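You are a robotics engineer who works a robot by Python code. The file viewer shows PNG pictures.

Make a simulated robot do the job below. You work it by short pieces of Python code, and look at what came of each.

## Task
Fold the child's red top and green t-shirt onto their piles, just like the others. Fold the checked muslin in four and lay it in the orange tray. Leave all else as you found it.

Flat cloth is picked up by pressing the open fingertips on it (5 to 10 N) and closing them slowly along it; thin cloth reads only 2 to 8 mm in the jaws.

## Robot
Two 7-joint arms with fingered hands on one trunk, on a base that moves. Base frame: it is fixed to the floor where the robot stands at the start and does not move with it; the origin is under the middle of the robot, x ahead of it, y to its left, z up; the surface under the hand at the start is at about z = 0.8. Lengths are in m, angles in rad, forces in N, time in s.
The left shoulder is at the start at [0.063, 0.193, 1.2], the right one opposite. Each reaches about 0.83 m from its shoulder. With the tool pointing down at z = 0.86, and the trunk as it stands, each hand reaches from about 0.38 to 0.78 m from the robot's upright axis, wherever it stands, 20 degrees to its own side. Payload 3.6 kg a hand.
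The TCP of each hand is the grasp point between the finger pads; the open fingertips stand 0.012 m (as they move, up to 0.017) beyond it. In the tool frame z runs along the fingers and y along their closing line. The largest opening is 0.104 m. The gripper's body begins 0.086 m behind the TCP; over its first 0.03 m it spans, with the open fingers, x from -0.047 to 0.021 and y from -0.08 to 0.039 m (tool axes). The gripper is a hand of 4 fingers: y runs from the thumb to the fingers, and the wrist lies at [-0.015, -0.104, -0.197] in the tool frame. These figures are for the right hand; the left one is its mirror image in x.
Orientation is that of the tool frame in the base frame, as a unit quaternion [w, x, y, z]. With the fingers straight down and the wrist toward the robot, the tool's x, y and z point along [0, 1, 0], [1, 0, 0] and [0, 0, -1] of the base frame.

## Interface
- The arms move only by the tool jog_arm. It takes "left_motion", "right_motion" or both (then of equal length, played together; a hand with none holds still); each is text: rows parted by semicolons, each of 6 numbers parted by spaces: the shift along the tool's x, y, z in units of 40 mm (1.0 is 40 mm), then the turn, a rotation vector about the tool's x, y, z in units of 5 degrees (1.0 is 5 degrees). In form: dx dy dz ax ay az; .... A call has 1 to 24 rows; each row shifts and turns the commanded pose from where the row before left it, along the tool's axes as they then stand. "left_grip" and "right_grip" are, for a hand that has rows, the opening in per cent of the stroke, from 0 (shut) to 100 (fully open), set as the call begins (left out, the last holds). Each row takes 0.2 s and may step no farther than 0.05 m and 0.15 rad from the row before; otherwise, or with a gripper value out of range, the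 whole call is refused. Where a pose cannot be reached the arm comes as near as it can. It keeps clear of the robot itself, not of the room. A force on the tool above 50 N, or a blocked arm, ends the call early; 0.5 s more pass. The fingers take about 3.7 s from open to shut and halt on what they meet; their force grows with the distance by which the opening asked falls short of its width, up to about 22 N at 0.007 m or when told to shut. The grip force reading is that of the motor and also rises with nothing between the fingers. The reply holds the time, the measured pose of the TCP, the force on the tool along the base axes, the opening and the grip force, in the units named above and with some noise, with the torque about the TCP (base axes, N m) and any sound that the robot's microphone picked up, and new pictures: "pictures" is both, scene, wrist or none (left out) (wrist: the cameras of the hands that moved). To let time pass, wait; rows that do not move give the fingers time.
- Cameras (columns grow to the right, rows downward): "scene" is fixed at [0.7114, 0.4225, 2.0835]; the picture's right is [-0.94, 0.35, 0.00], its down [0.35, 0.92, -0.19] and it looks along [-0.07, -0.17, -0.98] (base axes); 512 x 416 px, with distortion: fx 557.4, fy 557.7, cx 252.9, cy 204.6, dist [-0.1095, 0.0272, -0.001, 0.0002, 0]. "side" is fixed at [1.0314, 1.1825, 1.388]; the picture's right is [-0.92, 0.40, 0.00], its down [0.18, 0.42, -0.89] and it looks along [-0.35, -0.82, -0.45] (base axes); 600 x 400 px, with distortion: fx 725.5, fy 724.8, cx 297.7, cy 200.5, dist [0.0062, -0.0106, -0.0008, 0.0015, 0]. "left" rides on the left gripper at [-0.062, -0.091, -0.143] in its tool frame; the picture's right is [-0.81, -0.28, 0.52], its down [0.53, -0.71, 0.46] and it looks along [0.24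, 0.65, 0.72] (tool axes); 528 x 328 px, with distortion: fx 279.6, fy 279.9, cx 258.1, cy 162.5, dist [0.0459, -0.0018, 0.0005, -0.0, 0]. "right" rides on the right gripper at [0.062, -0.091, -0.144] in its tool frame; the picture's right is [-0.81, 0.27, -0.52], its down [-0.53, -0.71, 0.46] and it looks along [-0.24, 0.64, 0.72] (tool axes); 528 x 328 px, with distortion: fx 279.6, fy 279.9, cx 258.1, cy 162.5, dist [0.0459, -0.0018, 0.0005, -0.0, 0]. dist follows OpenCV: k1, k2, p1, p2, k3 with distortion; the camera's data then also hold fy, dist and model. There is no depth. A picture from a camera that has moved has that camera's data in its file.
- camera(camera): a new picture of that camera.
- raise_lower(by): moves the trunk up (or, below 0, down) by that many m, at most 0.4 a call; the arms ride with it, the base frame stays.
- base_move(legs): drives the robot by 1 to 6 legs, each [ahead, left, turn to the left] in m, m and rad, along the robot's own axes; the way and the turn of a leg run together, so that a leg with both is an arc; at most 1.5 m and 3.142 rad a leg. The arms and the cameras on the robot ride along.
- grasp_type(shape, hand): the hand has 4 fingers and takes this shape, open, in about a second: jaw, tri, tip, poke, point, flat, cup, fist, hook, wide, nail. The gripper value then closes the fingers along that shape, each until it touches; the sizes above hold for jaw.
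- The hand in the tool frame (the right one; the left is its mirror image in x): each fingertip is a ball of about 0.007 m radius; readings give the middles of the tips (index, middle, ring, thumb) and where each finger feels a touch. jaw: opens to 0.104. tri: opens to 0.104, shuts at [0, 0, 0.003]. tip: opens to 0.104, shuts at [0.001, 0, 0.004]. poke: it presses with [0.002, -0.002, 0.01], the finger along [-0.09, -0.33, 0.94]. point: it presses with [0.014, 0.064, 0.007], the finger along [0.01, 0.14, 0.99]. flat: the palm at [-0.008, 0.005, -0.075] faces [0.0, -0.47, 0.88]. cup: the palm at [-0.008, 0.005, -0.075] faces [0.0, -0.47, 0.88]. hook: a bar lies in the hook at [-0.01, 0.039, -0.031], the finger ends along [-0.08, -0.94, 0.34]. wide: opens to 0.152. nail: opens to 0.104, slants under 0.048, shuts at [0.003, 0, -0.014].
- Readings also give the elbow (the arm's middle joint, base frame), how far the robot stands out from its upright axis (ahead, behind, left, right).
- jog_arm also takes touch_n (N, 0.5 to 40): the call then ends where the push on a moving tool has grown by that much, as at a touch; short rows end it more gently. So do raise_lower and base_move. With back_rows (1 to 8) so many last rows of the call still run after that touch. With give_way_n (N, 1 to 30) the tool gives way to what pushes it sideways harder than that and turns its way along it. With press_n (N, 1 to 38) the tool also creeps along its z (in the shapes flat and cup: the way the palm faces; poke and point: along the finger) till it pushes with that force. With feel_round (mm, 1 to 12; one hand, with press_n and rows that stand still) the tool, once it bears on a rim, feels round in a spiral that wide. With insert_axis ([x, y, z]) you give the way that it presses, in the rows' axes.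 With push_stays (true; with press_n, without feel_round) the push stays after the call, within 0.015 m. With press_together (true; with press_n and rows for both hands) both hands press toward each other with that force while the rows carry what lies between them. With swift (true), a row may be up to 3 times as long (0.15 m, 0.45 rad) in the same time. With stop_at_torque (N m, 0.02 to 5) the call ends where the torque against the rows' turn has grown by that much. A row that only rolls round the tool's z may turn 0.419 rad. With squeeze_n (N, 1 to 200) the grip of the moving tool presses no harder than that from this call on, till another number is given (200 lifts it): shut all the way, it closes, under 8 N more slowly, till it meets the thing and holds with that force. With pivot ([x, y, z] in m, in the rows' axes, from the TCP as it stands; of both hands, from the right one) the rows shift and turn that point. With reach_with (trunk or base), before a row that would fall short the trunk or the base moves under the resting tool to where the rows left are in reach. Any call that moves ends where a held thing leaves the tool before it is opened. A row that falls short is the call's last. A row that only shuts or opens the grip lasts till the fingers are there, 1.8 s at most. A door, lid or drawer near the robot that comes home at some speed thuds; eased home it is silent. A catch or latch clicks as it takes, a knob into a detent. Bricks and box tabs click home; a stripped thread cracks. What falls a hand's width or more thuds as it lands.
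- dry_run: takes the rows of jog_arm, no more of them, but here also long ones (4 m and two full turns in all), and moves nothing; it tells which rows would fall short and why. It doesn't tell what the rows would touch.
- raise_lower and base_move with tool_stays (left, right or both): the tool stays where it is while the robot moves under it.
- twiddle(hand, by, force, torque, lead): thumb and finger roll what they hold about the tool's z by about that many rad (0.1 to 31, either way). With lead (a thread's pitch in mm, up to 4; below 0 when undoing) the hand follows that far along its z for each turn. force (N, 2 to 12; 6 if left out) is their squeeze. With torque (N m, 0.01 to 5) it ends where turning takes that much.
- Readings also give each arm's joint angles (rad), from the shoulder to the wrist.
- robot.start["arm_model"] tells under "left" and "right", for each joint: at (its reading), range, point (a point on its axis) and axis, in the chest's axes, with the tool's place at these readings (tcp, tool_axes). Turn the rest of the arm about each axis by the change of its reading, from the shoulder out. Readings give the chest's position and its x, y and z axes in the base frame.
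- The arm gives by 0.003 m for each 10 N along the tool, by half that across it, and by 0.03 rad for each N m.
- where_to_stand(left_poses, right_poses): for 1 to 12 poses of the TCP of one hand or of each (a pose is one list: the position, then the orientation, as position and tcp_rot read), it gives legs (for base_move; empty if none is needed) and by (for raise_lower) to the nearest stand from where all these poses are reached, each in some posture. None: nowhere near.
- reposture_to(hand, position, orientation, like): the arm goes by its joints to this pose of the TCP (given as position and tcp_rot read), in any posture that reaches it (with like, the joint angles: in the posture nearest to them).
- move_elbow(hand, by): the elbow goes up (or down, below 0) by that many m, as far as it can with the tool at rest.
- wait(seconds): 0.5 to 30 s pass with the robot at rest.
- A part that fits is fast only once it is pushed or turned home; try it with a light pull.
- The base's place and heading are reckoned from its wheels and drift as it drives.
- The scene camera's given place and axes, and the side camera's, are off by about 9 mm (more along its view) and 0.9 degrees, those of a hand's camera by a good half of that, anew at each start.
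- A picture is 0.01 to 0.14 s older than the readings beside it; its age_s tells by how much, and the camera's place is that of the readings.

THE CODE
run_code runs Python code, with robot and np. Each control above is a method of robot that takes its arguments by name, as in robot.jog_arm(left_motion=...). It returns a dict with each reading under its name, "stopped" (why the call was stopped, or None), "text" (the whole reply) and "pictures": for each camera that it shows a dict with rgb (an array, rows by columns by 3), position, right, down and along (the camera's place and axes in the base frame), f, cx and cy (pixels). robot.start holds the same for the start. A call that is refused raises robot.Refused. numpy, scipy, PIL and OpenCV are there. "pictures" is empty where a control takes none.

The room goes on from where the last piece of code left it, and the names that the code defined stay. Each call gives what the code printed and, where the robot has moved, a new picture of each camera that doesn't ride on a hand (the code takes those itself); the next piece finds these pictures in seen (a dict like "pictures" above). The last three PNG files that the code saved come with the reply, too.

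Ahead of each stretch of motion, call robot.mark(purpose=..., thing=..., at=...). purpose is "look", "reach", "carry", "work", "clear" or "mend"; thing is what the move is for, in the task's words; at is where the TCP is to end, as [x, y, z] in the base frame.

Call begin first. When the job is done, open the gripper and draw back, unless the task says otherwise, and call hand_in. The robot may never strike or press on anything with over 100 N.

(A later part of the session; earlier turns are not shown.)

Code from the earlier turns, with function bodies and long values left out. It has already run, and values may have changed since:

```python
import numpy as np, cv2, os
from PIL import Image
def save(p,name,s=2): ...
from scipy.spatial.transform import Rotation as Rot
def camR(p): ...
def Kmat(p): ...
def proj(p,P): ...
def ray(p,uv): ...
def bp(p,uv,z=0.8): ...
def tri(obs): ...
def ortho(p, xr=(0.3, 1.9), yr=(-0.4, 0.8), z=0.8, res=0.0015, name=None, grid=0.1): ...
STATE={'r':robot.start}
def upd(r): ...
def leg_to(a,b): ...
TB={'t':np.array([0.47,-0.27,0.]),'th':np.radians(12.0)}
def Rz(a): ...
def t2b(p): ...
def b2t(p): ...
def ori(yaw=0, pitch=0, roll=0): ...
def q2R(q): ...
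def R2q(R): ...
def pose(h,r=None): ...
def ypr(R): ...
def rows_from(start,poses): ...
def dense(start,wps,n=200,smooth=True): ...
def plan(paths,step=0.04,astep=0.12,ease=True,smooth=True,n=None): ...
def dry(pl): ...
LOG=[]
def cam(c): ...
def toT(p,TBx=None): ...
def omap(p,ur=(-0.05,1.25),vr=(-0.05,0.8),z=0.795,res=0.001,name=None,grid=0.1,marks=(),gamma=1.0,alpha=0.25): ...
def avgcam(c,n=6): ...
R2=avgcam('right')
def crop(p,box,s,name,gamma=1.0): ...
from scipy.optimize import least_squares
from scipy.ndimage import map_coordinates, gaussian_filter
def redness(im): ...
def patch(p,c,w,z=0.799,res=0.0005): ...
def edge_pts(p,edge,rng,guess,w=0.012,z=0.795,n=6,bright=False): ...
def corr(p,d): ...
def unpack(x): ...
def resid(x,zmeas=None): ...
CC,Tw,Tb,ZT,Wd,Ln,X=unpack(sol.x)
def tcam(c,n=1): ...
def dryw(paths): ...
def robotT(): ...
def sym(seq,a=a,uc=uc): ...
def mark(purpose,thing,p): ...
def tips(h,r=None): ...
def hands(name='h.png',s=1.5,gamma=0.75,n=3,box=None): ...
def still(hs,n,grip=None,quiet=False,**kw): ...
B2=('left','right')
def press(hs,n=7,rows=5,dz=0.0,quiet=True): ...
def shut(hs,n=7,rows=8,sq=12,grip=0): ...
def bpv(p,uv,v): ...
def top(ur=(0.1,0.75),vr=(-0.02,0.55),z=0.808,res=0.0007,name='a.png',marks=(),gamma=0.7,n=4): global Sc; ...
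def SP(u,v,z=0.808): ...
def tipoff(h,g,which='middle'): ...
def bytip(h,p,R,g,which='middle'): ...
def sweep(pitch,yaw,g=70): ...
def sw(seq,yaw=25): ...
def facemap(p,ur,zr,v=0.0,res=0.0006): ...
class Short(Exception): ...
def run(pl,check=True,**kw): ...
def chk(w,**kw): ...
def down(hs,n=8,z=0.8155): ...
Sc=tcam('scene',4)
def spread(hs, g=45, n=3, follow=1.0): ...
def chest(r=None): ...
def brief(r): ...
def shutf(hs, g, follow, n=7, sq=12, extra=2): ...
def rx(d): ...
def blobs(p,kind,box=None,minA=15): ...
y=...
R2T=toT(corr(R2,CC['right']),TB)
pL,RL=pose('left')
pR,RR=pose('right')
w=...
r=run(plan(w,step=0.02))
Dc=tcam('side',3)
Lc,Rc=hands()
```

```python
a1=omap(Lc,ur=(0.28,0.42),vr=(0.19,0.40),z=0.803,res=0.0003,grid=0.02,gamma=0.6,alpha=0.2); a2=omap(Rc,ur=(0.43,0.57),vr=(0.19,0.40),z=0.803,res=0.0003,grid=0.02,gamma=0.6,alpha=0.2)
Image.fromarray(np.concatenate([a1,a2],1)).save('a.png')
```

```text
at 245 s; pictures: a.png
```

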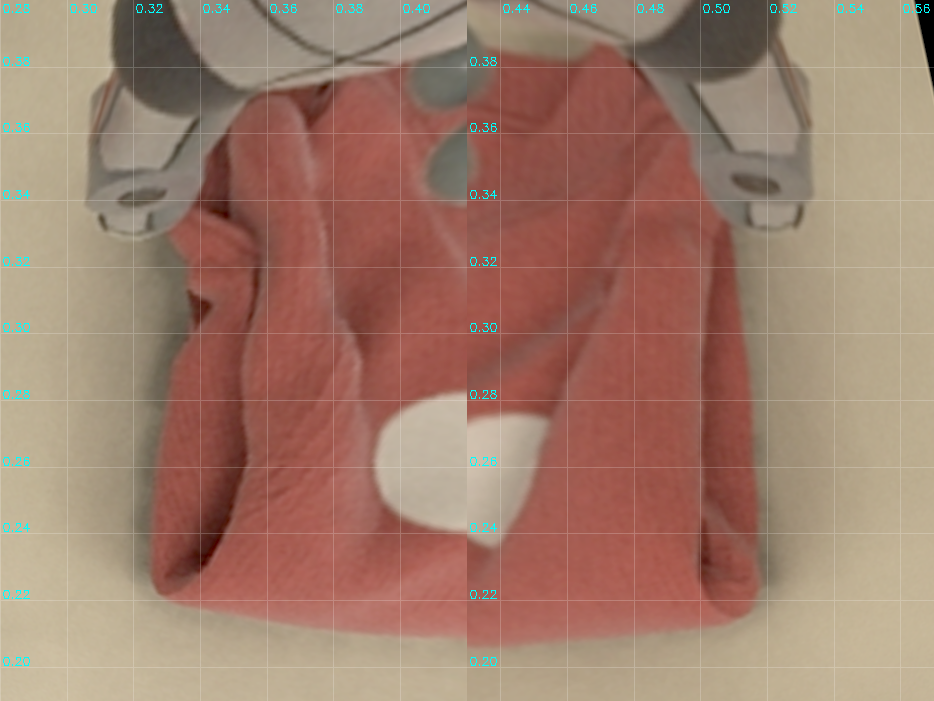

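```python
def shut_tilt(hs,g,p0,p1,n=8,sq=14,extra=2):
    # fingers stay on the stack, the thumb sweeps in along the table while the hand tilts from p0 to p1
    k=max(2,int(round(g/100*3.7/0.2))); pl={}
    for h in hs:
        p,R=pose(h); y0=0.0075+0.052*g/100; F=p+R.apply([0,y0,0.004]); pl[h]=[]
        for i in range(1,k+1):
            y=y0+(0.0075-y0)*i/k; dp=(p1-p0)*(i/k)**2
            Ri=R*Rot.from_euler('x',-np.radians(dp))
            T=F-Ri.apply([0,y,0.004]); th=T+Ri.apply([0,-y,0.003]); th0=p+R.apply([0,-y0,0.003])
            T[2]-=min(th[2]-th0[2],0.002)*1.0 if th[2]>th0[2] else (th[2]-th0[2])
            pl[h].append((T,Ri))
        pl[h]+=[pl[h][-1]]*extra
        print(h,'end',np.round(pl[h][-1][0],4),ypr(pl[h][-1][1]))
    r=upd(robot.jog_arm(**{h+'_motion':rows_from(pose(h),pl[h]) for h in hs},**{h+'_grip':0 for h in hs},press_n=n,squeeze_n=sq)); LOG.append(r['text'])
    for h in hs: print('shut',h,'p',np.round(pose(h)[0],4),ypr(pose(h)[1]),'open',r[h+'_opening'],'grip',r[h+'_grip_force'],'F',r[h+'_contact_force'],'tips',np.round(tips(h),4).tolist(),r['stopped'],'SHORT' if 'out of reach' in r['text'] else '')
    return r
print(ypr(ori(82,10)*Rot.from_euler('x',-np.radians(8))))
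w={'left':[((0.342,0.303,0.865),ori(-84,10)),((0.343,0.303,0.828),ori(-84,10))],'right':[((0.504,0.303,0.865),ori(84,10)),((0.503,0.303,0.828),ori(84,10))]}
mark('reach','red top',(0.503,0.303,0.817))
r=run(plan(w,step=0.02),quiet=True)
r=down(B2,n=8,z=0.82); print(np.round(tips('left'),4),np.round(tips('right'),4))
```

```text
[82. 18.  0.]
press left p [0.3451 0.3029 0.8166] F [-1.9 -0.3  8.5] centre of load (tool) [-0.002 -0.012  0.   ] None
press right p [0.5008 0.3028 0.8173] F [1.4 0.1 7.1] centre of load (tool) [ 0.011 -0.021  0.   ] None
[[0.3712 0.2993 0.817 ]
 [0.3696 0.3173 0.8174]
 [0.3669 0.3336 0.8204]
 [0.3195 0.2999 0.8089]] [[0.4732 0.2998 0.8179]
 [0.4756 0.3162 0.8183]
 [0.478  0.332  0.8219]
 [0.5262 0.3008 0.8098]]
at 248 s; pictures: scene, side
```

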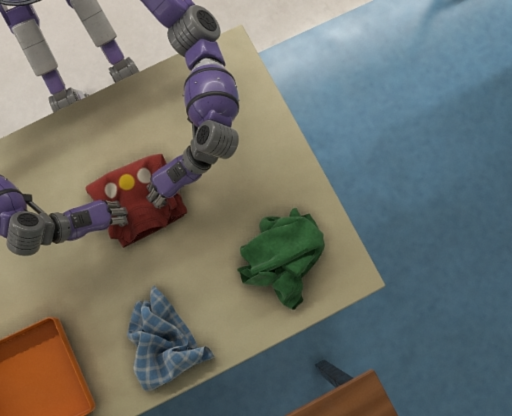

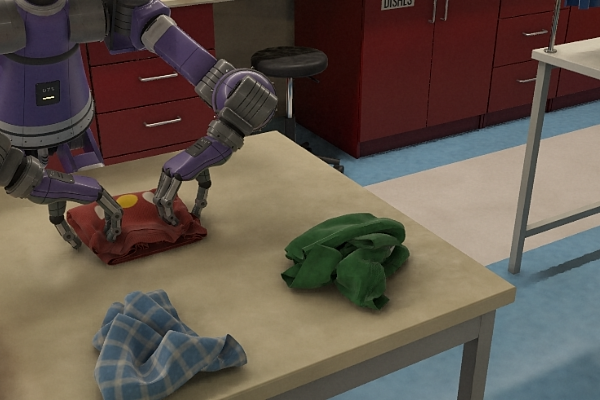

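```python
r=shut_tilt(B2,36,10,20)
Lc,Rc=hands('a.png')
assert min(r['left_grip_force'],r['right_grip_force'])>8
pL,RL=pose('left'); pR,RR=pose('right')
mark('carry','red top',(1.10,0.18,0.86))
r=run(plan({'left':[(pL+[-0.003,0,0.055],RL)],'right':[(pR+[0.003,0,0.055],RR)]},step=0.012))
Dc=tcam('side',3); crop(Dc,(20,120,240,280),4.5,'b.png',0.6); Lc,Rc=hands()
```

```text
left end [0.3631 0.3049 0.8164] [-83.7  20.   -0.2]
right end [0.4828 0.3047 0.8172] [84.1 20.2 -0. ]
shut left p [0.3627 0.3045 0.8177] [-84.1  20.1   0.3] open 0.0 grip 14.4 F [-1.3, -1.0, 5.1] tips [[0.3675, 0.3019, 0.8155], [0.366, 0.3163, 0.8156], [0.3608, 0.3328, 0.8174], [0.3491, 0.3053, 0.8104]] None 
shut right p [0.4826 0.3049 0.8179] [84.  20.4 -0.2] open 0.0 grip 14.5 F [0.8, 0.0, 6.7] tips [[0.4758, 0.3004, 0.8149], [0.4783, 0.3167, 0.8154], [0.4849, 0.3322, 0.8177], [0.4931, 0.3056, 0.8112]] None 
t=252.4 stopped=None
  left: p=[0.3594 0.3053 0.8688] ypr=[-83.8  19.9  -0.2] F=[-0.6 -0.1 -0.2] open=0.0 grip=13.7
  right: p=[0.4855 0.3056 0.8685] ypr=[84.  20.2  0. ] F=[-0.1  0.2 -0.9] open=0.0 grip=13.9 
  left joints allow a turn about the tool's z of: [0.524, -3.491] | right joints allow a turn about the tool's z of: [3.665, -0.698]
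  elbows [0.136 0.033 0.931] [0.741 0.039 0.94 ] trunk [-0.282, 0.254]
at 253 s; pictures: scene, side, a.png, b.png, h.png
```

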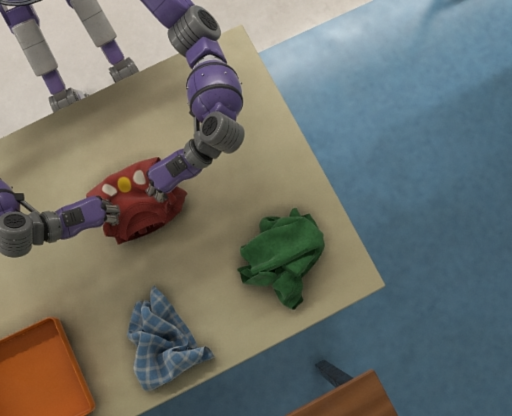

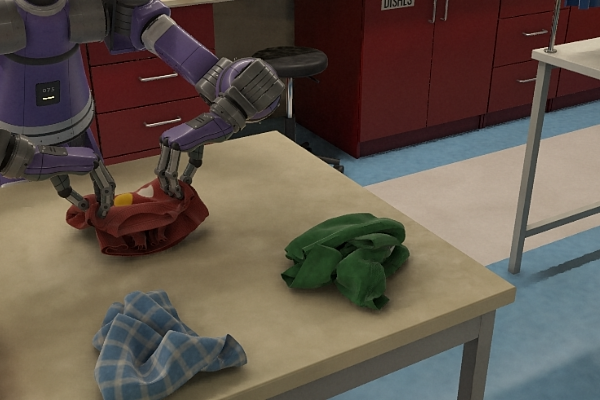

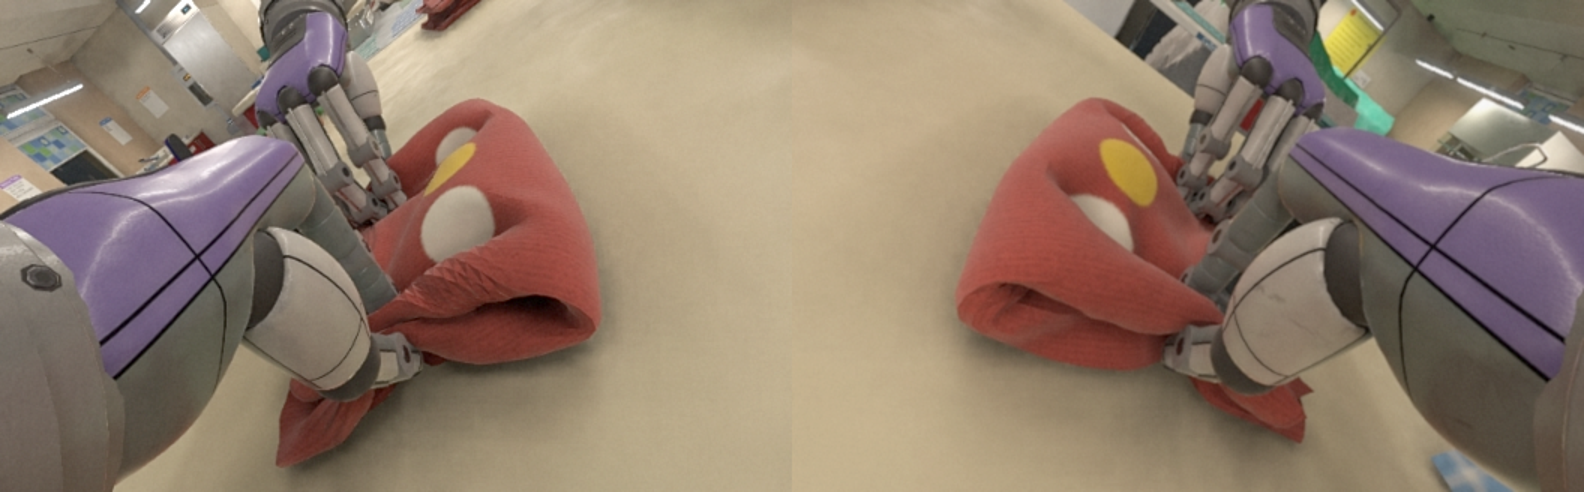

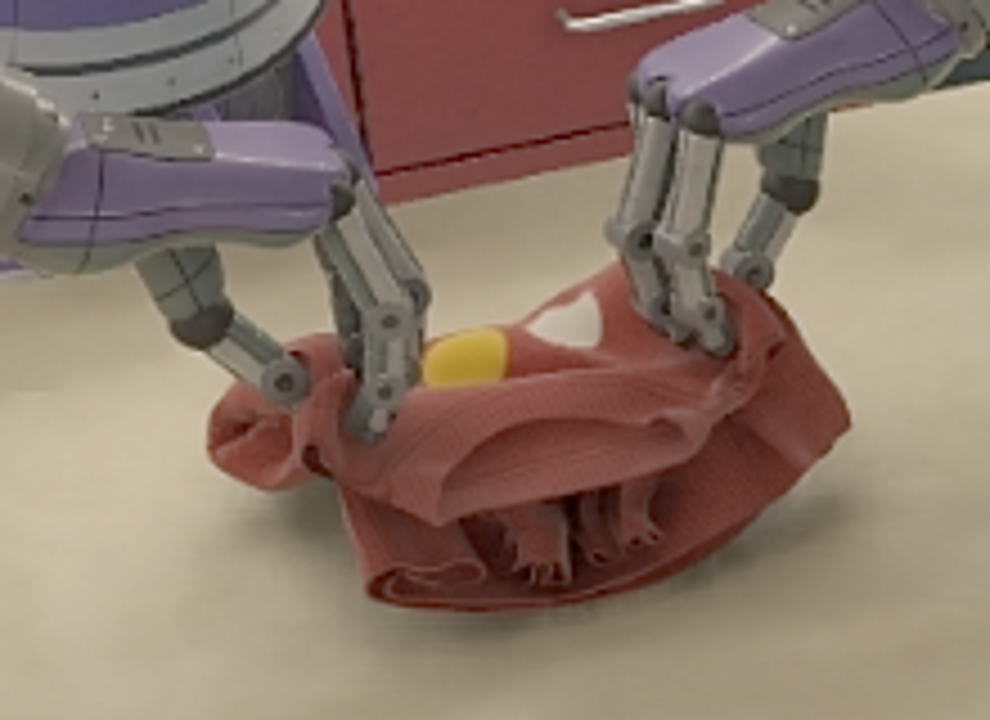

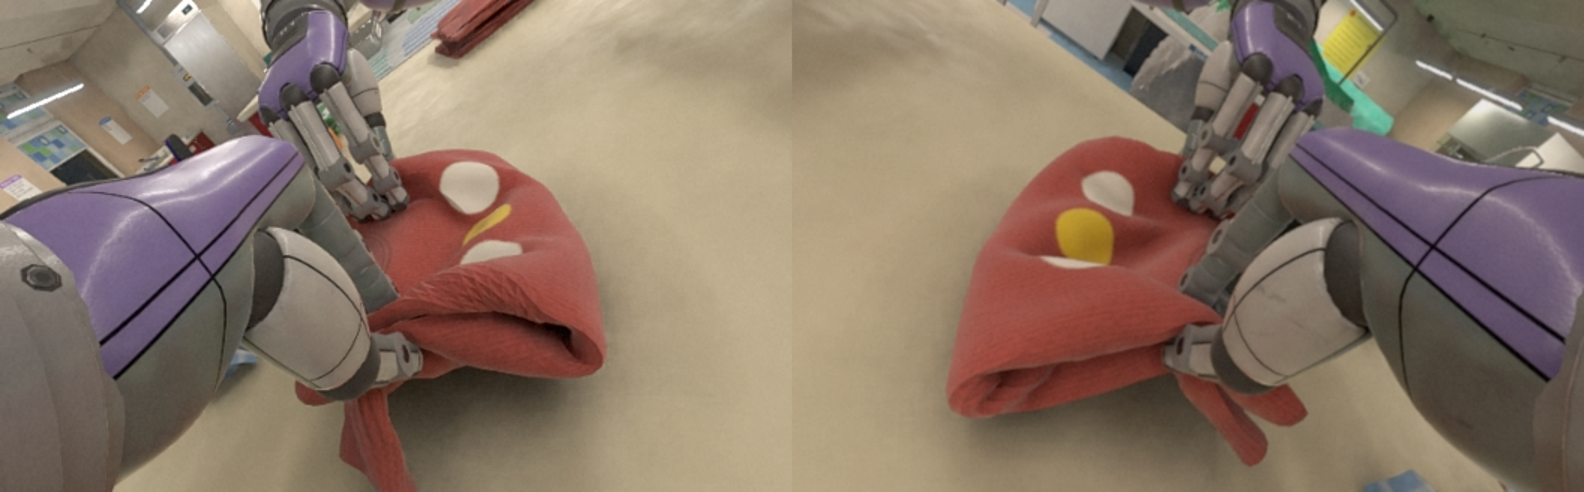

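```python
w={'left':[((0.354,0.30,0.92),RL),((0.353,0.24,0.955),ori(-78,20))],'right':[((0.491,0.30,0.92),RR),((0.492,0.24,0.955),ori(78,20))]}
r=run(plan(w,step=0.02),quiet=True)
Dc=tcam('side',3); crop(Dc,(0,80,260,280),4,'b.png',0.6); Lc,Rc=hands()
```

```text
at 256 s; pictures: scene, side, b.png, h.png
```

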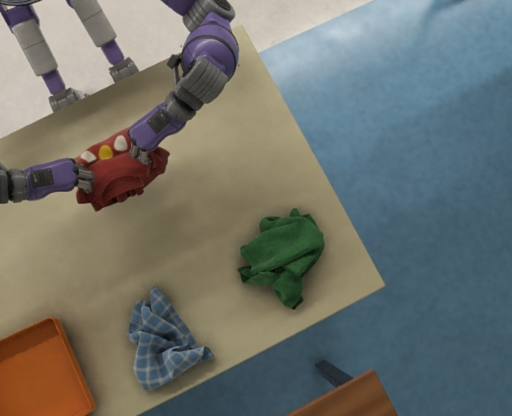

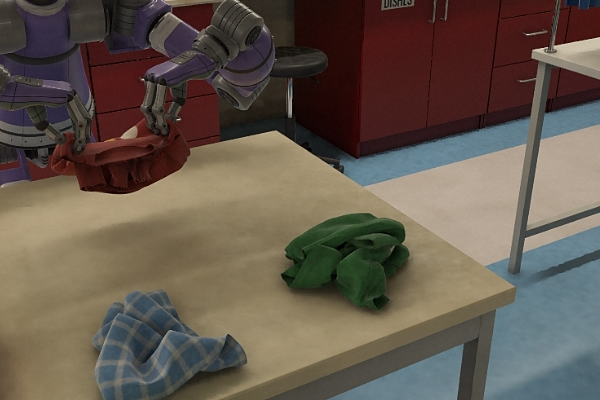

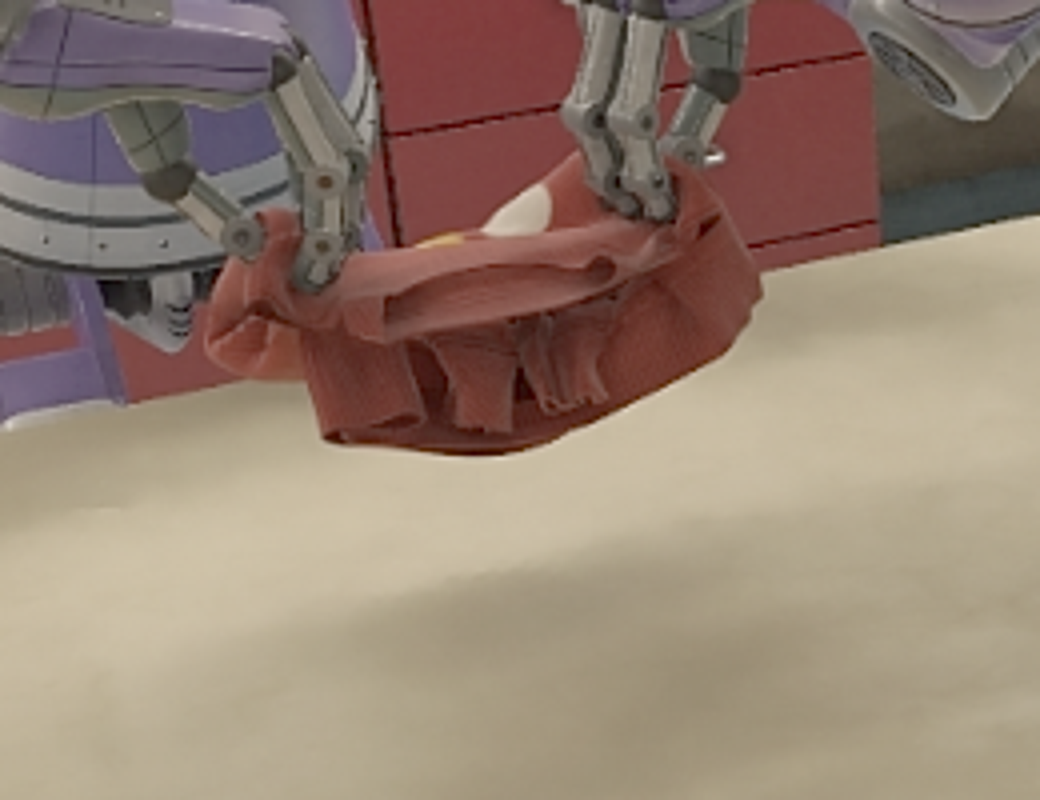

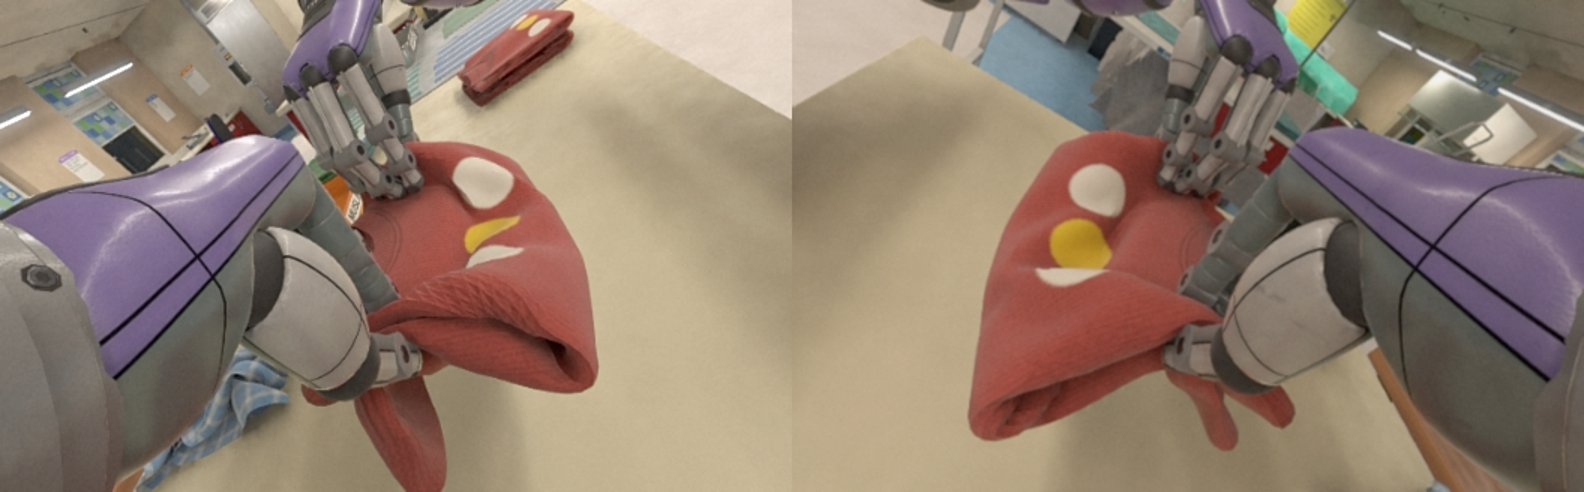

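```python
mark('carry','red top',(1.10,0.18,0.86))
print(robotT())
r=upd(robot.base_move(legs=[[0.0,-0.50,0.0]])); brief(r); print(robotT())
Lc,Rc=hands()
```

```text
(array([ 0.4255, -0.3249]), np.float64(1.6822167247145074))
t=260.7 stopped=None
  left: p=[0.8724 0.2489 0.9545] ypr=[-77.6  20.    0.2] F=[ 1.   0.2 -0.3] open=0.0 grip=14.0
  right: p=[1.0104 0.2504 0.955 ] ypr=[78.8 19.7  0.3] F=[-1.4  0.7 -0.6] open=0.0 grip=13.8
  elbows [0.609 0.016 0.932] [1.315 0.028 0.958] trunk [-0.282, 0.254]
(array([ 0.9533, -0.3112]), np.float64(2.0832871813060905))
at 261 s; pictures: scene, side, h.png
```

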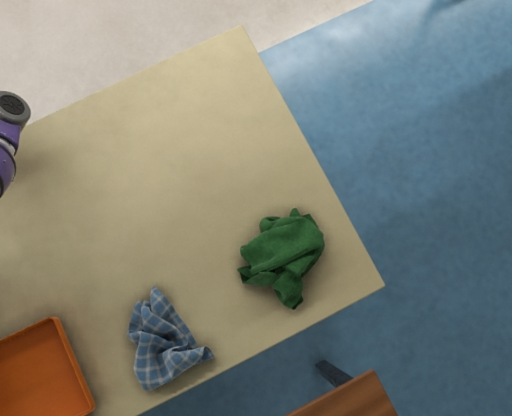

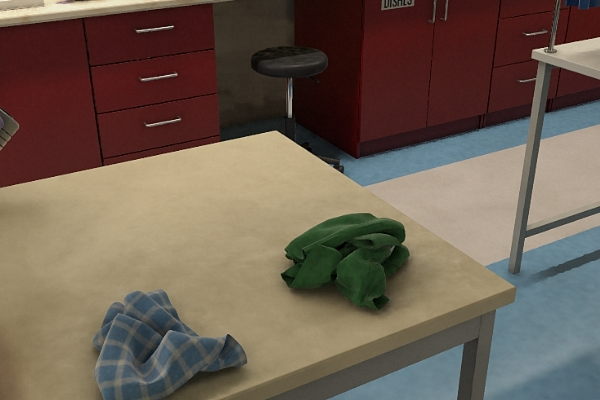

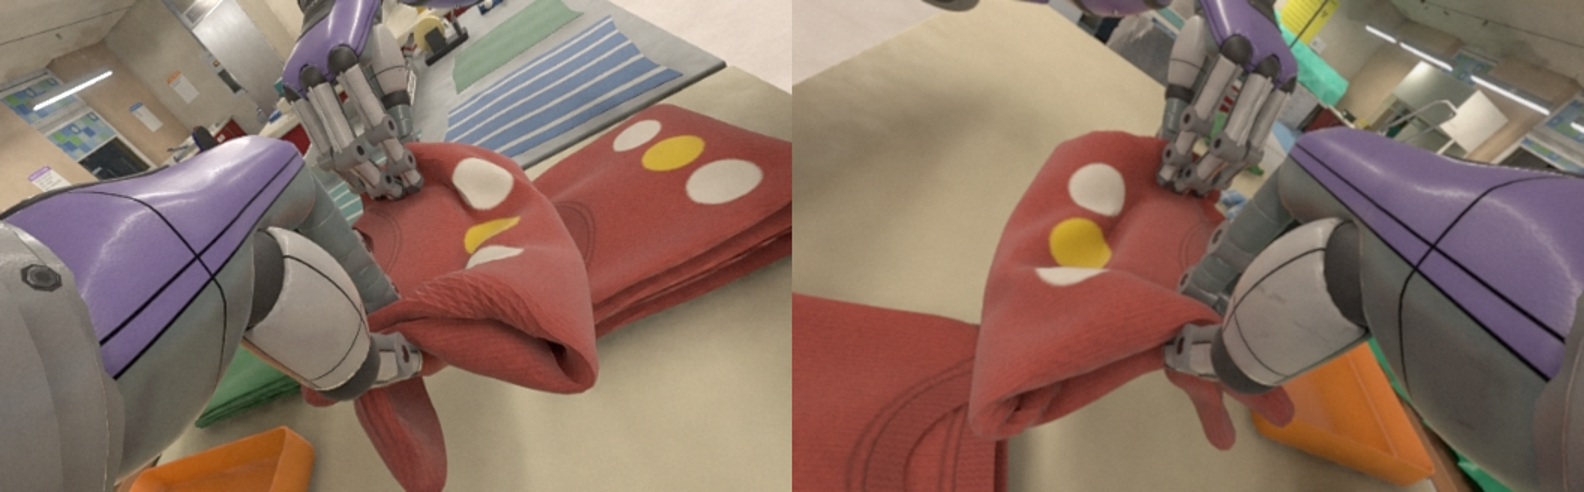

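```python
ZT=0.8005
def inB(p): return corr(p['raw'],CC[p['raw']['name']])
def reloc(pts=(),edges=(),pairs=(),apply=True):
    """pts: (cam,uv,P in table frame); edges: (cam,uv,edge); pairs: (cam,uv,fixed cam in table frame,uv)"""
    def f(x):
        T={'t':np.array([x[0],x[1],0]),'th':x[2]}; r=[]
        for c,uv,P in pts: r+=list((proj(toT(inB(c),T),P)[0]-uv)/1.5)
        for c,uv,e in edges:
            q=toT(inB(c),T); P=bp(q,uv,ZT); d={'F':P[1],'L':P[0],'K':P[1]-Wd,'R':P[0]-Ln}[e]
            dist=np.linalg.norm(P-q['position']); s=0.001+0.004*dist*(dist/(q['position'][2]-ZT) if e in'LR' else 1); r.append(d/s)
        for c,uv,c2,uv2 in pairs: r.append(2*tri([(toT(inB(c),T),uv),(c2,uv2)])[1][0]/0.002)
        r+=[(x[0]-TB['t'][0])/0.1,(x[1]-TB['t'][1])/0.1,(x[2]-TB['th'])/0.1]
        return np.array(r)
    s=least_squares(f,[*TB['t'][:2],TB['th']],x_scale=0.01,loss='soft_l1'); old=robotT()
    print('res',np.round(s.fun,1))
    if apply: TB.update(t=np.array([s.x[0],s.x[1],0]),th=s.x[2]); print('robot',old,'->',robotT())
    return s
def retake(p): q=toT(inB(p),TB); q['raw']=p['raw']; return q
print(blobs(Lc,'yellow',(400,70,528,150)),blobs(Lc,'white',(400,70,528,150)),blobs(R2T,'white',(150,210,260,290)))
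a1=omap(Lc,ur=(0.85,1.35),vr=(-0.08,0.3),z=ZT,res=0.0008,grid=0.05,gamma=0.7,alpha=0.2); a2=omap(Rc,ur=(-0.1,1.2),vr=(-0.1,0.75),z=ZT,res=0.0015,grid=0.1,gamma=0.7,alpha=0.2,name='b.png'); Image.fromarray(a1).save('a.png')
```

```text
[(array([448.2, 101.5]), 669)] [(array([410.7,  74.3]), 92)] []
at 261 s; pictures: b.png, a.png
```

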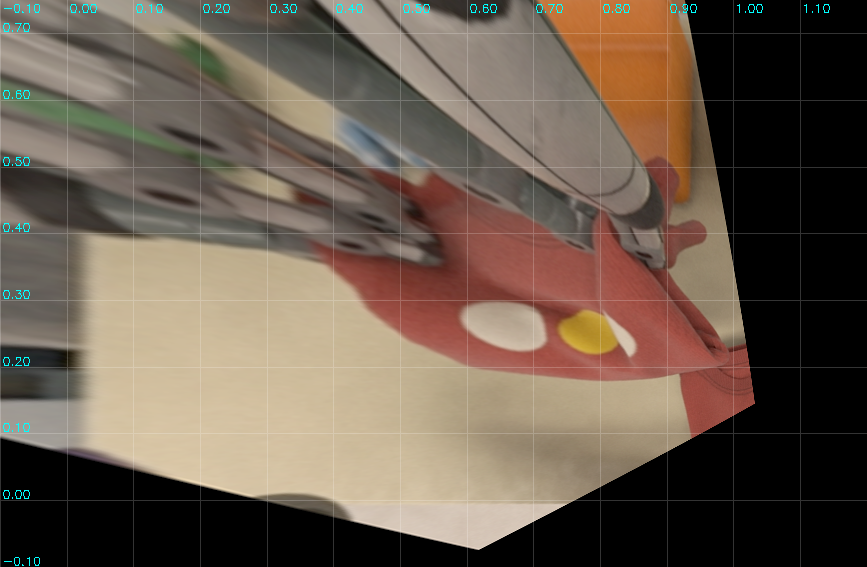

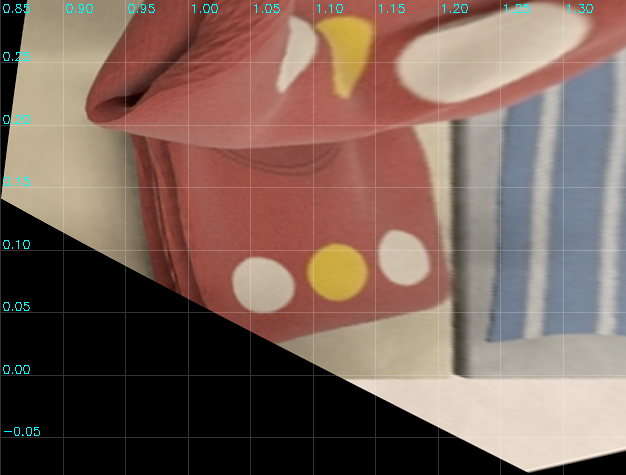

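```python
def eobs(p,e,rng,g,bright=False,n=4,w=0.012):
    es=edge_pts(p,e,rng,g,w=w,z=ZT,n=n,bright=bright); print(e,[x[2] for x in es]); return [(p,x[1],e) for x in es]
E=eobs(Lc,'F',(1.14,1.19),-0.002)+eobs(Lc,'R',(0.02,0.18),1.21,True,n=2)+eobs(Rc,'F',(0.47,0.72),-0.004)
prs=[(Lc,(448.2,101.5),R2T,(205.0,243.2)),(Lc,(482,120.5),R2T,(176.3,256.8)),(Lc,(424,90.3),R2T,(229.8,233.8))]
reloc(edges=E,pairs=prs); Lc=retake(Lc); Rc=retake(Rc)
for c,uv,c2,uv2 in prs: print(tri([(c,uv),(c2,uv2)]))
for uv in[(116,185),(219,165),(255,252),(161,298)]: print(np.round(bp(R2T,uv,0.833),3))
brief(STATE['r'])
```

```text
F [-0.0105, -0.014, 0.001, -0.0065]
R [1.2115, 1.21]
F [-0.0065, -0.0065, -0.0075, -0.016]
res [-1.3 -2.4  2.4 -0.  -0.5 -0.8  0.3  0.3  0.  -2.8  0.2  0.2  0.7  0.1 -0.1  0. ]
robot (array([ 0.9533, -0.3112]), np.float64(2.0832871813060905)) -> (array([ 0.9461, -0.3043]), np.float64(1.9630433007632746))
(array([1.0414, 0.0994, 0.8562]), [np.float64(0.0012300310993849305), np.float64(0.0012300310993848473)])
(array([1.0002, 0.0891, 0.8504]), [np.float64(0.0010529502262792215), np.float64(0.0010529502262792293)])
(array([1.0857, 0.108 , 0.8538]), [np.float64(0.0009351745993026082), np.float64(0.0009351745993026991)])
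[0.936 0.205 0.833]
[1.106 0.239 0.833]
[1.137 0.077 0.833]
[0.981 0.046 0.833]
t=260.7 stopped=None
  left: p=[0.8664 0.256  0.9545] ypr=[-77.7  20.    0.2] F=[ 1.   0.2 -0.3] open=0.0 grip=14.0
  right: p=[1.0043 0.2571 0.955 ] ypr=[78.7 19.7  0.3] F=[-1.4  0.7 -0.6] open=0.0 grip=13.8
  elbows [0.602 0.024 0.932] [1.308 0.034 0.958] trunk [-0.282, 0.254]
at 261 s; pictures: none, as the robot has not moved
```

```python
def edge2(p,edge,rng,guess,w=0.015,n=4):
    out=[]; img=p['rgb'].astype(np.float32)
    for s in np.linspace(rng[0],rng[1],n):
        t=np.arange(guess-w,guess+w,0.0005); prof=0
        for ds in np.linspace(-0.01,0.01,9):
            P=np.stack([np.full_like(t,s+ds),t,np.full_like(t,ZT)],1) if edge in('F','K') else np.stack([t,np.full_like(t,s+ds),np.full_like(t,ZT)],1)
            uv=np.nan_to_num(proj(p,P),nan=-5); prof=prof+np.stack([map_coordinates(img[...,c],[uv[:,1],uv[:,0]],order=1) for c in range(3)],1)/9
        g=np.linalg.norm(np.gradient(gaussian_filter(prof,(3,0),mode='nearest'),axis=0),axis=1); i=int(np.argmax(g))
        out.append((p,proj(p,[s,t[i],ZT] if edge in('F','K') else [t[i],s,ZT])[0],edge,round(float(t[i]),4)))
    print(edge,[o[3] for o in out]); return [o[:3] for o in out]
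E=edge2(Lc,'F',(1.14,1.19),0.004)+edge2(Lc,'R',(0.02,0.04),1.2,n=2,w=0.01)+edge2(Rc,'F',(0.47,0.70),0.003)+edge2(Rc,'L',(0.15,0.35),0.02,w=0.04,n=2)
reloc(edges=E,pairs=prs); Lc=retake(Lc); Rc=retake(Rc)
for c,uv,c2,uv2 in prs: print(tri([(c,uv),(c2,uv2)]))
kw=dict(ur=(0.9,1.2),vr=(0.0,0.28),z=0.848,res=0.0006,grid=0.05,gamma=0.7,alpha=0.2)
Image.fromarray(np.concatenate([omap(Lc,**kw),omap(Rc,**kw),omap(R2T,**kw)],1)).save('a.png'); brief(STATE['r'])
```

```text
F [-0.006, 0.0035, 0.0035, 0.0035]
R [1.205, 1.205]
F [0.004, 0.004, 0.003, 0.0025]
L [0.0215, 0.021]
res [-2.7  0.5  0.5  0.5 -0.  -0.   0.1  0.2 -0.1 -0.2  1.1  1.1  0.2  0.2  0.2 -0.   0.  -0. ]
robot (array([ 0.9461, -0.3043]), np.float64(1.9630433007632746)) -> (array([ 0.9494, -0.3069]), np.float64(2.069175336405195))
(array([1.0414, 0.0994, 0.8562]), [np.float64(0.0012300310993849305), np.float64(0.0012300310993848473)])
(array([1.0002, 0.0891, 0.8504]), [np.float64(0.0010529502262792215), np.float64(0.0010529502262792293)])
(array([1.0857, 0.108 , 0.8538]), [np.float64(0.0009351745993026082), np.float64(0.0009351745993026991)])
t=260.7 stopped=None
  left: p=[0.8687 0.2533 0.9545] ypr=[-77.6  20.    0.2] F=[ 1.   0.2 -0.3] open=0.0 grip=14.0
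  right: p=[1.0066 0.2547 0.955 ] ypr=[78.8 19.7  0.3] F=[-1.4  0.7 -0.6] open=0.0 grip=13.8
  elbows [0.605 0.02  0.932] [1.311 0.033 0.958] trunk [-0.282, 0.254]
at 261 s; pictures: a.png
```

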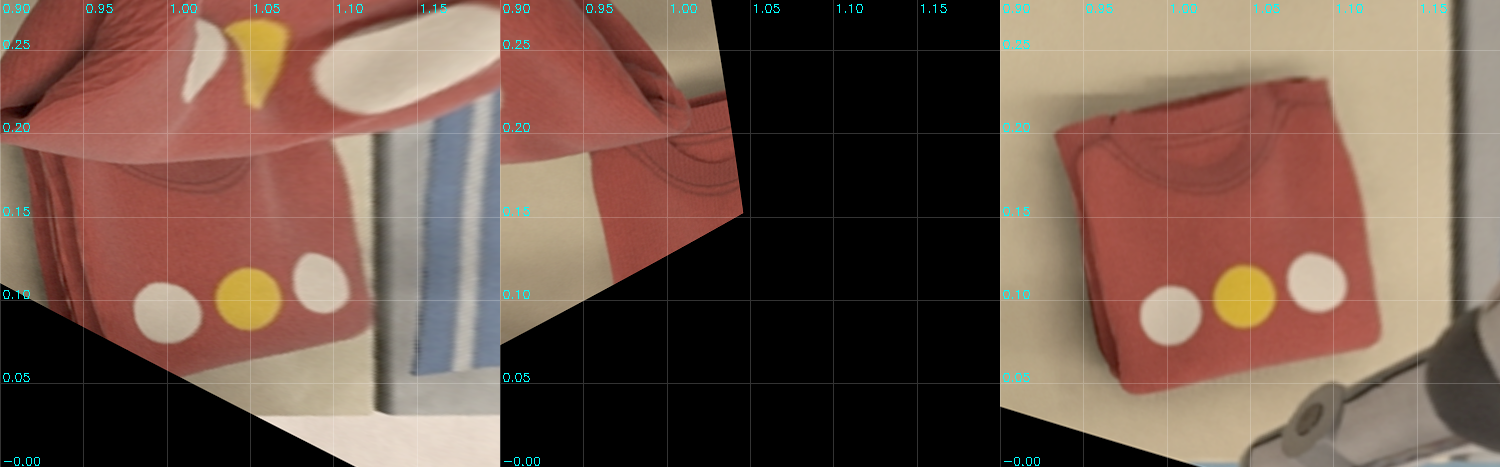

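```python
def pair(c,ang,half,z,yaw,pitch,fwd=0.0):
    e=np.array([np.cos(np.radians(ang)),np.sin(np.radians(ang))]); n=np.array([-e[1],e[0]]); c=np.array(c)+fwd*n
    return ((*(c-half*e),z),ori(-yaw+ang,pitch)),((*(c+half*e),z),ori(yaw+ang,pitch))
def pairs(seq):
    ps=[pair(*s) for s in seq]; return {'left':[p[0] for p in ps],'right':[p[1] for p in ps]}
c=(1.033,0.147)
w=pairs([(c,9,0.069,0.95,80,20,0.075),(c,11,0.069,0.915,82,20,0.052),(c,11,0.068,0.888,83,18,0.02),(c,11,0.067,0.872,84,15,0.0)])
mark('carry','red top',w['right'][-1][0])
r=run(plan(w,step=0.016))
Lc,Rc=hands()
```

```text
t=264.3 stopped=None
  left: p=[0.9661 0.1344 0.8732] ypr=[-73.3  15.1   0.1] F=[0.7 1.5 3.7] open=0.0 grip=13.2
  right: p=[1.097  0.16   0.8746] ypr=[95.  15.  -0.5] F=[-1.3  3.   7.1] open=0.0 grip=14.0 
  left joints allow a turn about the tool's z of: [3.316, -2.443] | right joints allow a turn about the tool's z of: [3.491, -2.443]
  elbows [ 0.614 -0.016  0.868] [ 1.378 -0.049  0.933] trunk [-0.282, 0.254]
at 264 s; pictures: scene, side, h.png
```

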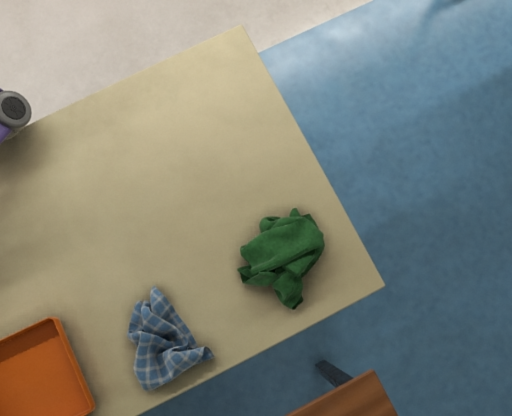

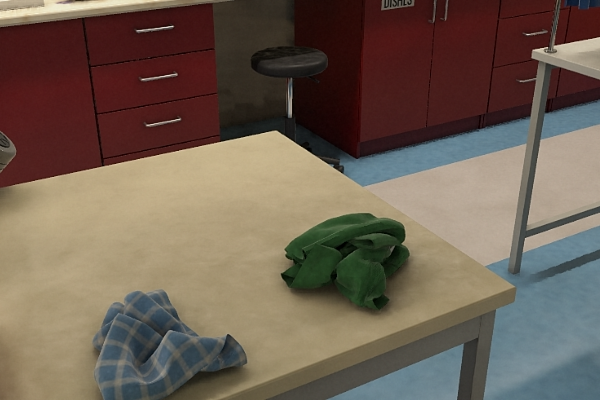

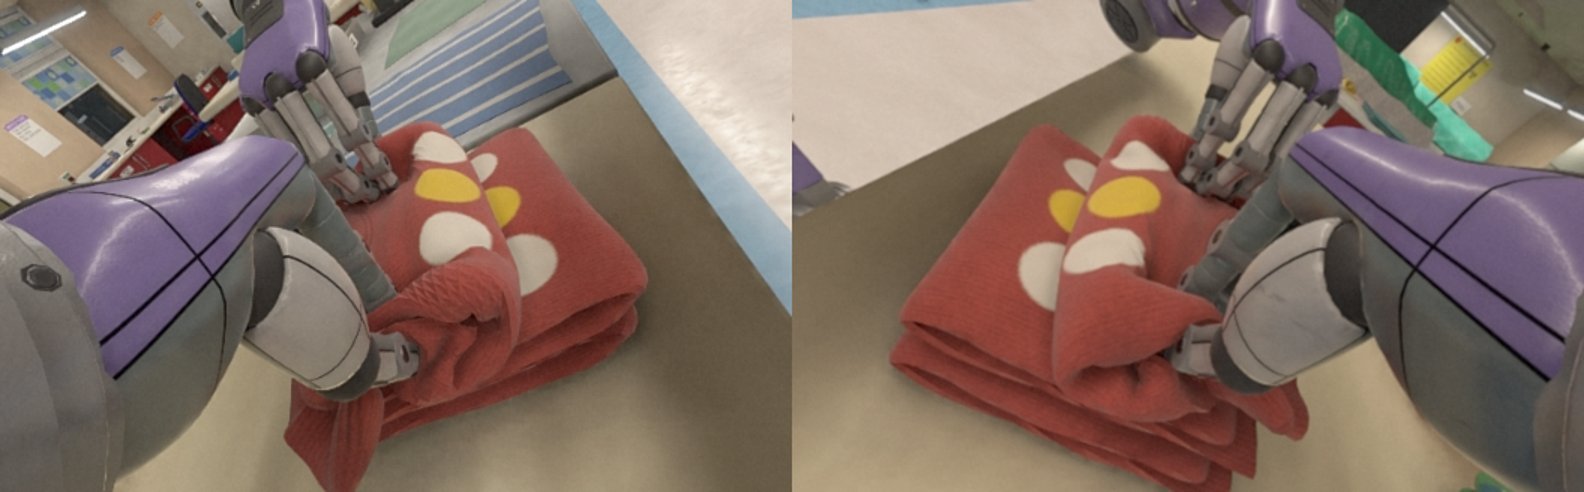

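```python
def tilt(w,ths,ang=11):
    ax=np.array([np.cos(np.radians(ang)),np.sin(np.radians(ang)),0])
    return {h:[(p,Rot.from_rotvec(ax*np.radians(t))*R) for (p,R),t in zip(v,ths)] for h,v in w.items()}
w=tilt(pairs([(c,11,0.068,0.90,84,15,0.008),(c,11,0.069,0.925,84,15,0.012)]),[-14,-32])
mark('mend','red top',w['right'][-1][0])
r=run(plan(w,step=0.014,astep=0.1))
Lc,Rc=hands()
```

```text
t=266.3 stopped=None
  left: p=[0.9634 0.1456 0.9238] ypr=[-66.    9.7 -32.6] F=[0.4 0.6 0.2] open=0.0 grip=14.3
  right: p=[1.0986 0.1722 0.9222] ypr=[88.2  9.6 32.6] F=[-0.7  0.5 -0.2] open=0.0 grip=13.8 
  left joints allow a turn about the tool's z of: [1.571, -3.316] | right joints allow a turn about the tool's z of: [3.491, -0.524]
  elbows [0.644 0.02  0.896] [1.317 0.029 0.961] trunk [-0.282, 0.254]
at 266 s; pictures: scene, side, h.png
```

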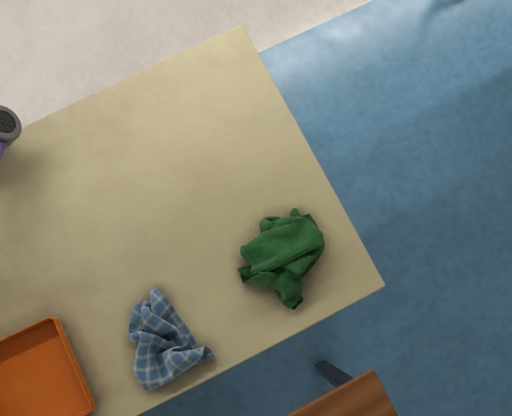

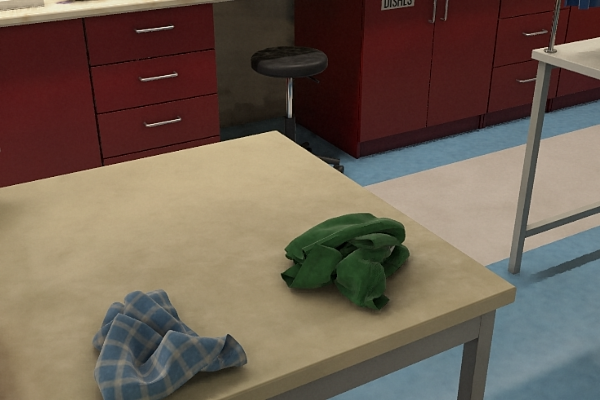

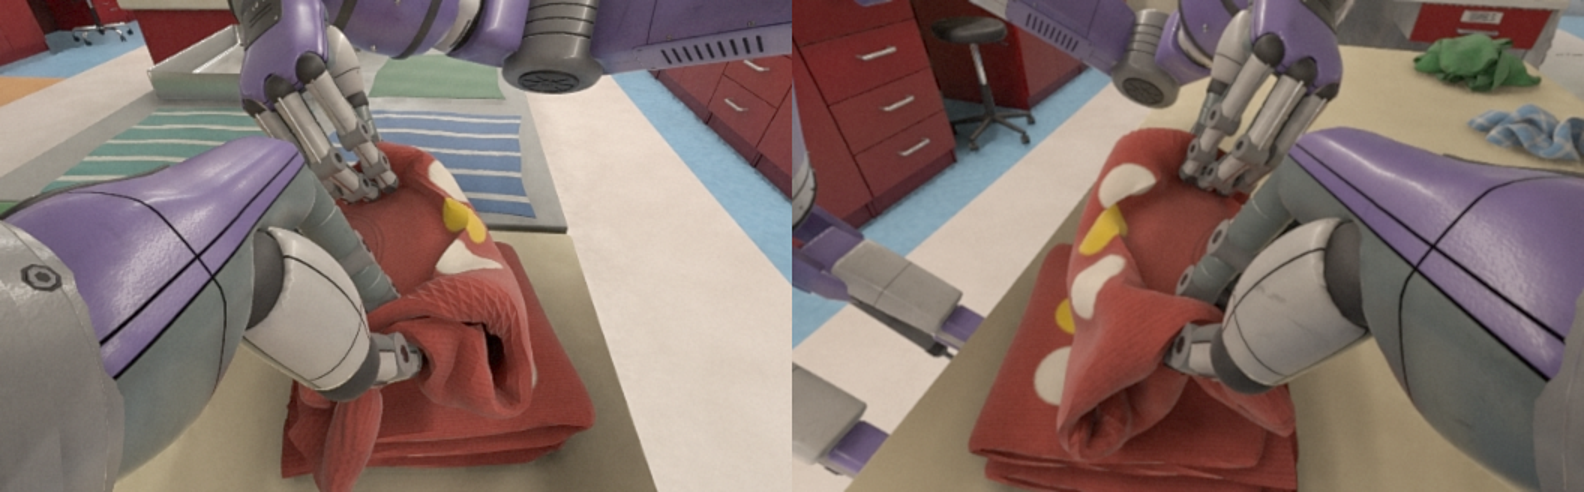

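```python
kw=dict(ur=(0.9,1.22),vr=(-0.02,0.28),z=0.845,res=0.0006,grid=0.05,gamma=0.7,alpha=0.2)
Image.fromarray(np.concatenate([omap(Lc,**kw),omap(Rc,**kw)],1)).save('a.png')
r=upd(robot.raise_lower(by=0.12,tool_stays='both')); brief(r)
```

```text
t=268.9 stopped=None
  left: p=[0.9636 0.1454 0.9221] ypr=[-66.    9.7 -32.6] F=[0.2 0.4 0.3] open=0.0 grip=14.3
  right: p=[1.0981 0.1715 0.9211] ypr=[88.2  9.6 32.6] F=[-0.4  0.1 -0.4] open=0.0 grip=13.5
  elbows [ 0.645 -0.028  0.971] [1.302 0.006 1.042] trunk [-0.402, 0.134]
at 269 s; pictures: scene, side, a.png
```

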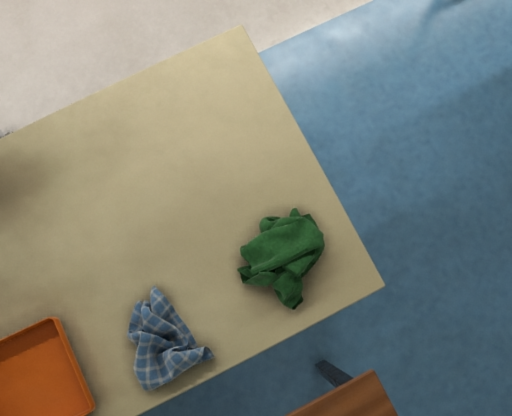

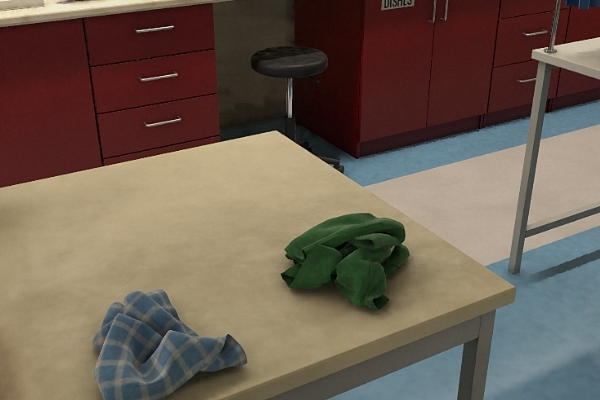

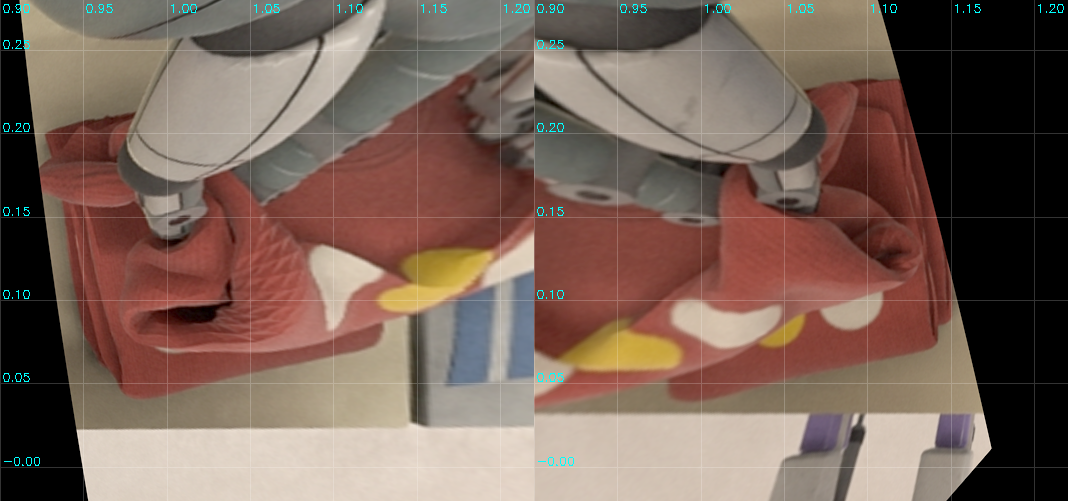

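```python
c2=(0.765,0.26)
w=tilt(pairs([(c,11,0.069,0.965,83,15,0.012),((0.90,0.15),11,0.069,0.968,81,15,0),(c2,11,0.069,0.92,80,15,-0.12),(c2,11,0.069,0.868,80,15,-0.085),(c2,11,0.068,0.845,80,15,-0.04),(c2,11,0.067,0.83,80,15,0.0)]),[-20,-5,0,0,0,0])
mark('mend','red top',w['right'][-1][0])
r=run(plan(w,step=0.026))
Lc,Rc=hands(); top(ur=(0.6,0.9),vr=(0.1,0.42),res=0.0005,z=0.825);
```

```text
t=273.5 stopped=None
  left: p=[0.6987 0.2457 0.8326] ypr=[-68.6  14.7   0.2] F=[ 0.6 -0.2  0.4] open=0.0 grip=13.8
  right: p=[0.8321 0.2736 0.8306] ypr=[91.  14.8  0.2] F=[-0.6  0.   0.9] open=0.0 grip=14.2 
  left joints allow a turn about the tool's z of: [1.222, -2.618] | right joints allow a turn about the tool's z of: [2.793, -0.175]
  elbows [ 0.56  -0.085  0.984] [1.129 0.043 1.016] trunk [-0.402, 0.134]
at 274 s; pictures: scene, side, h.png, a.png
```

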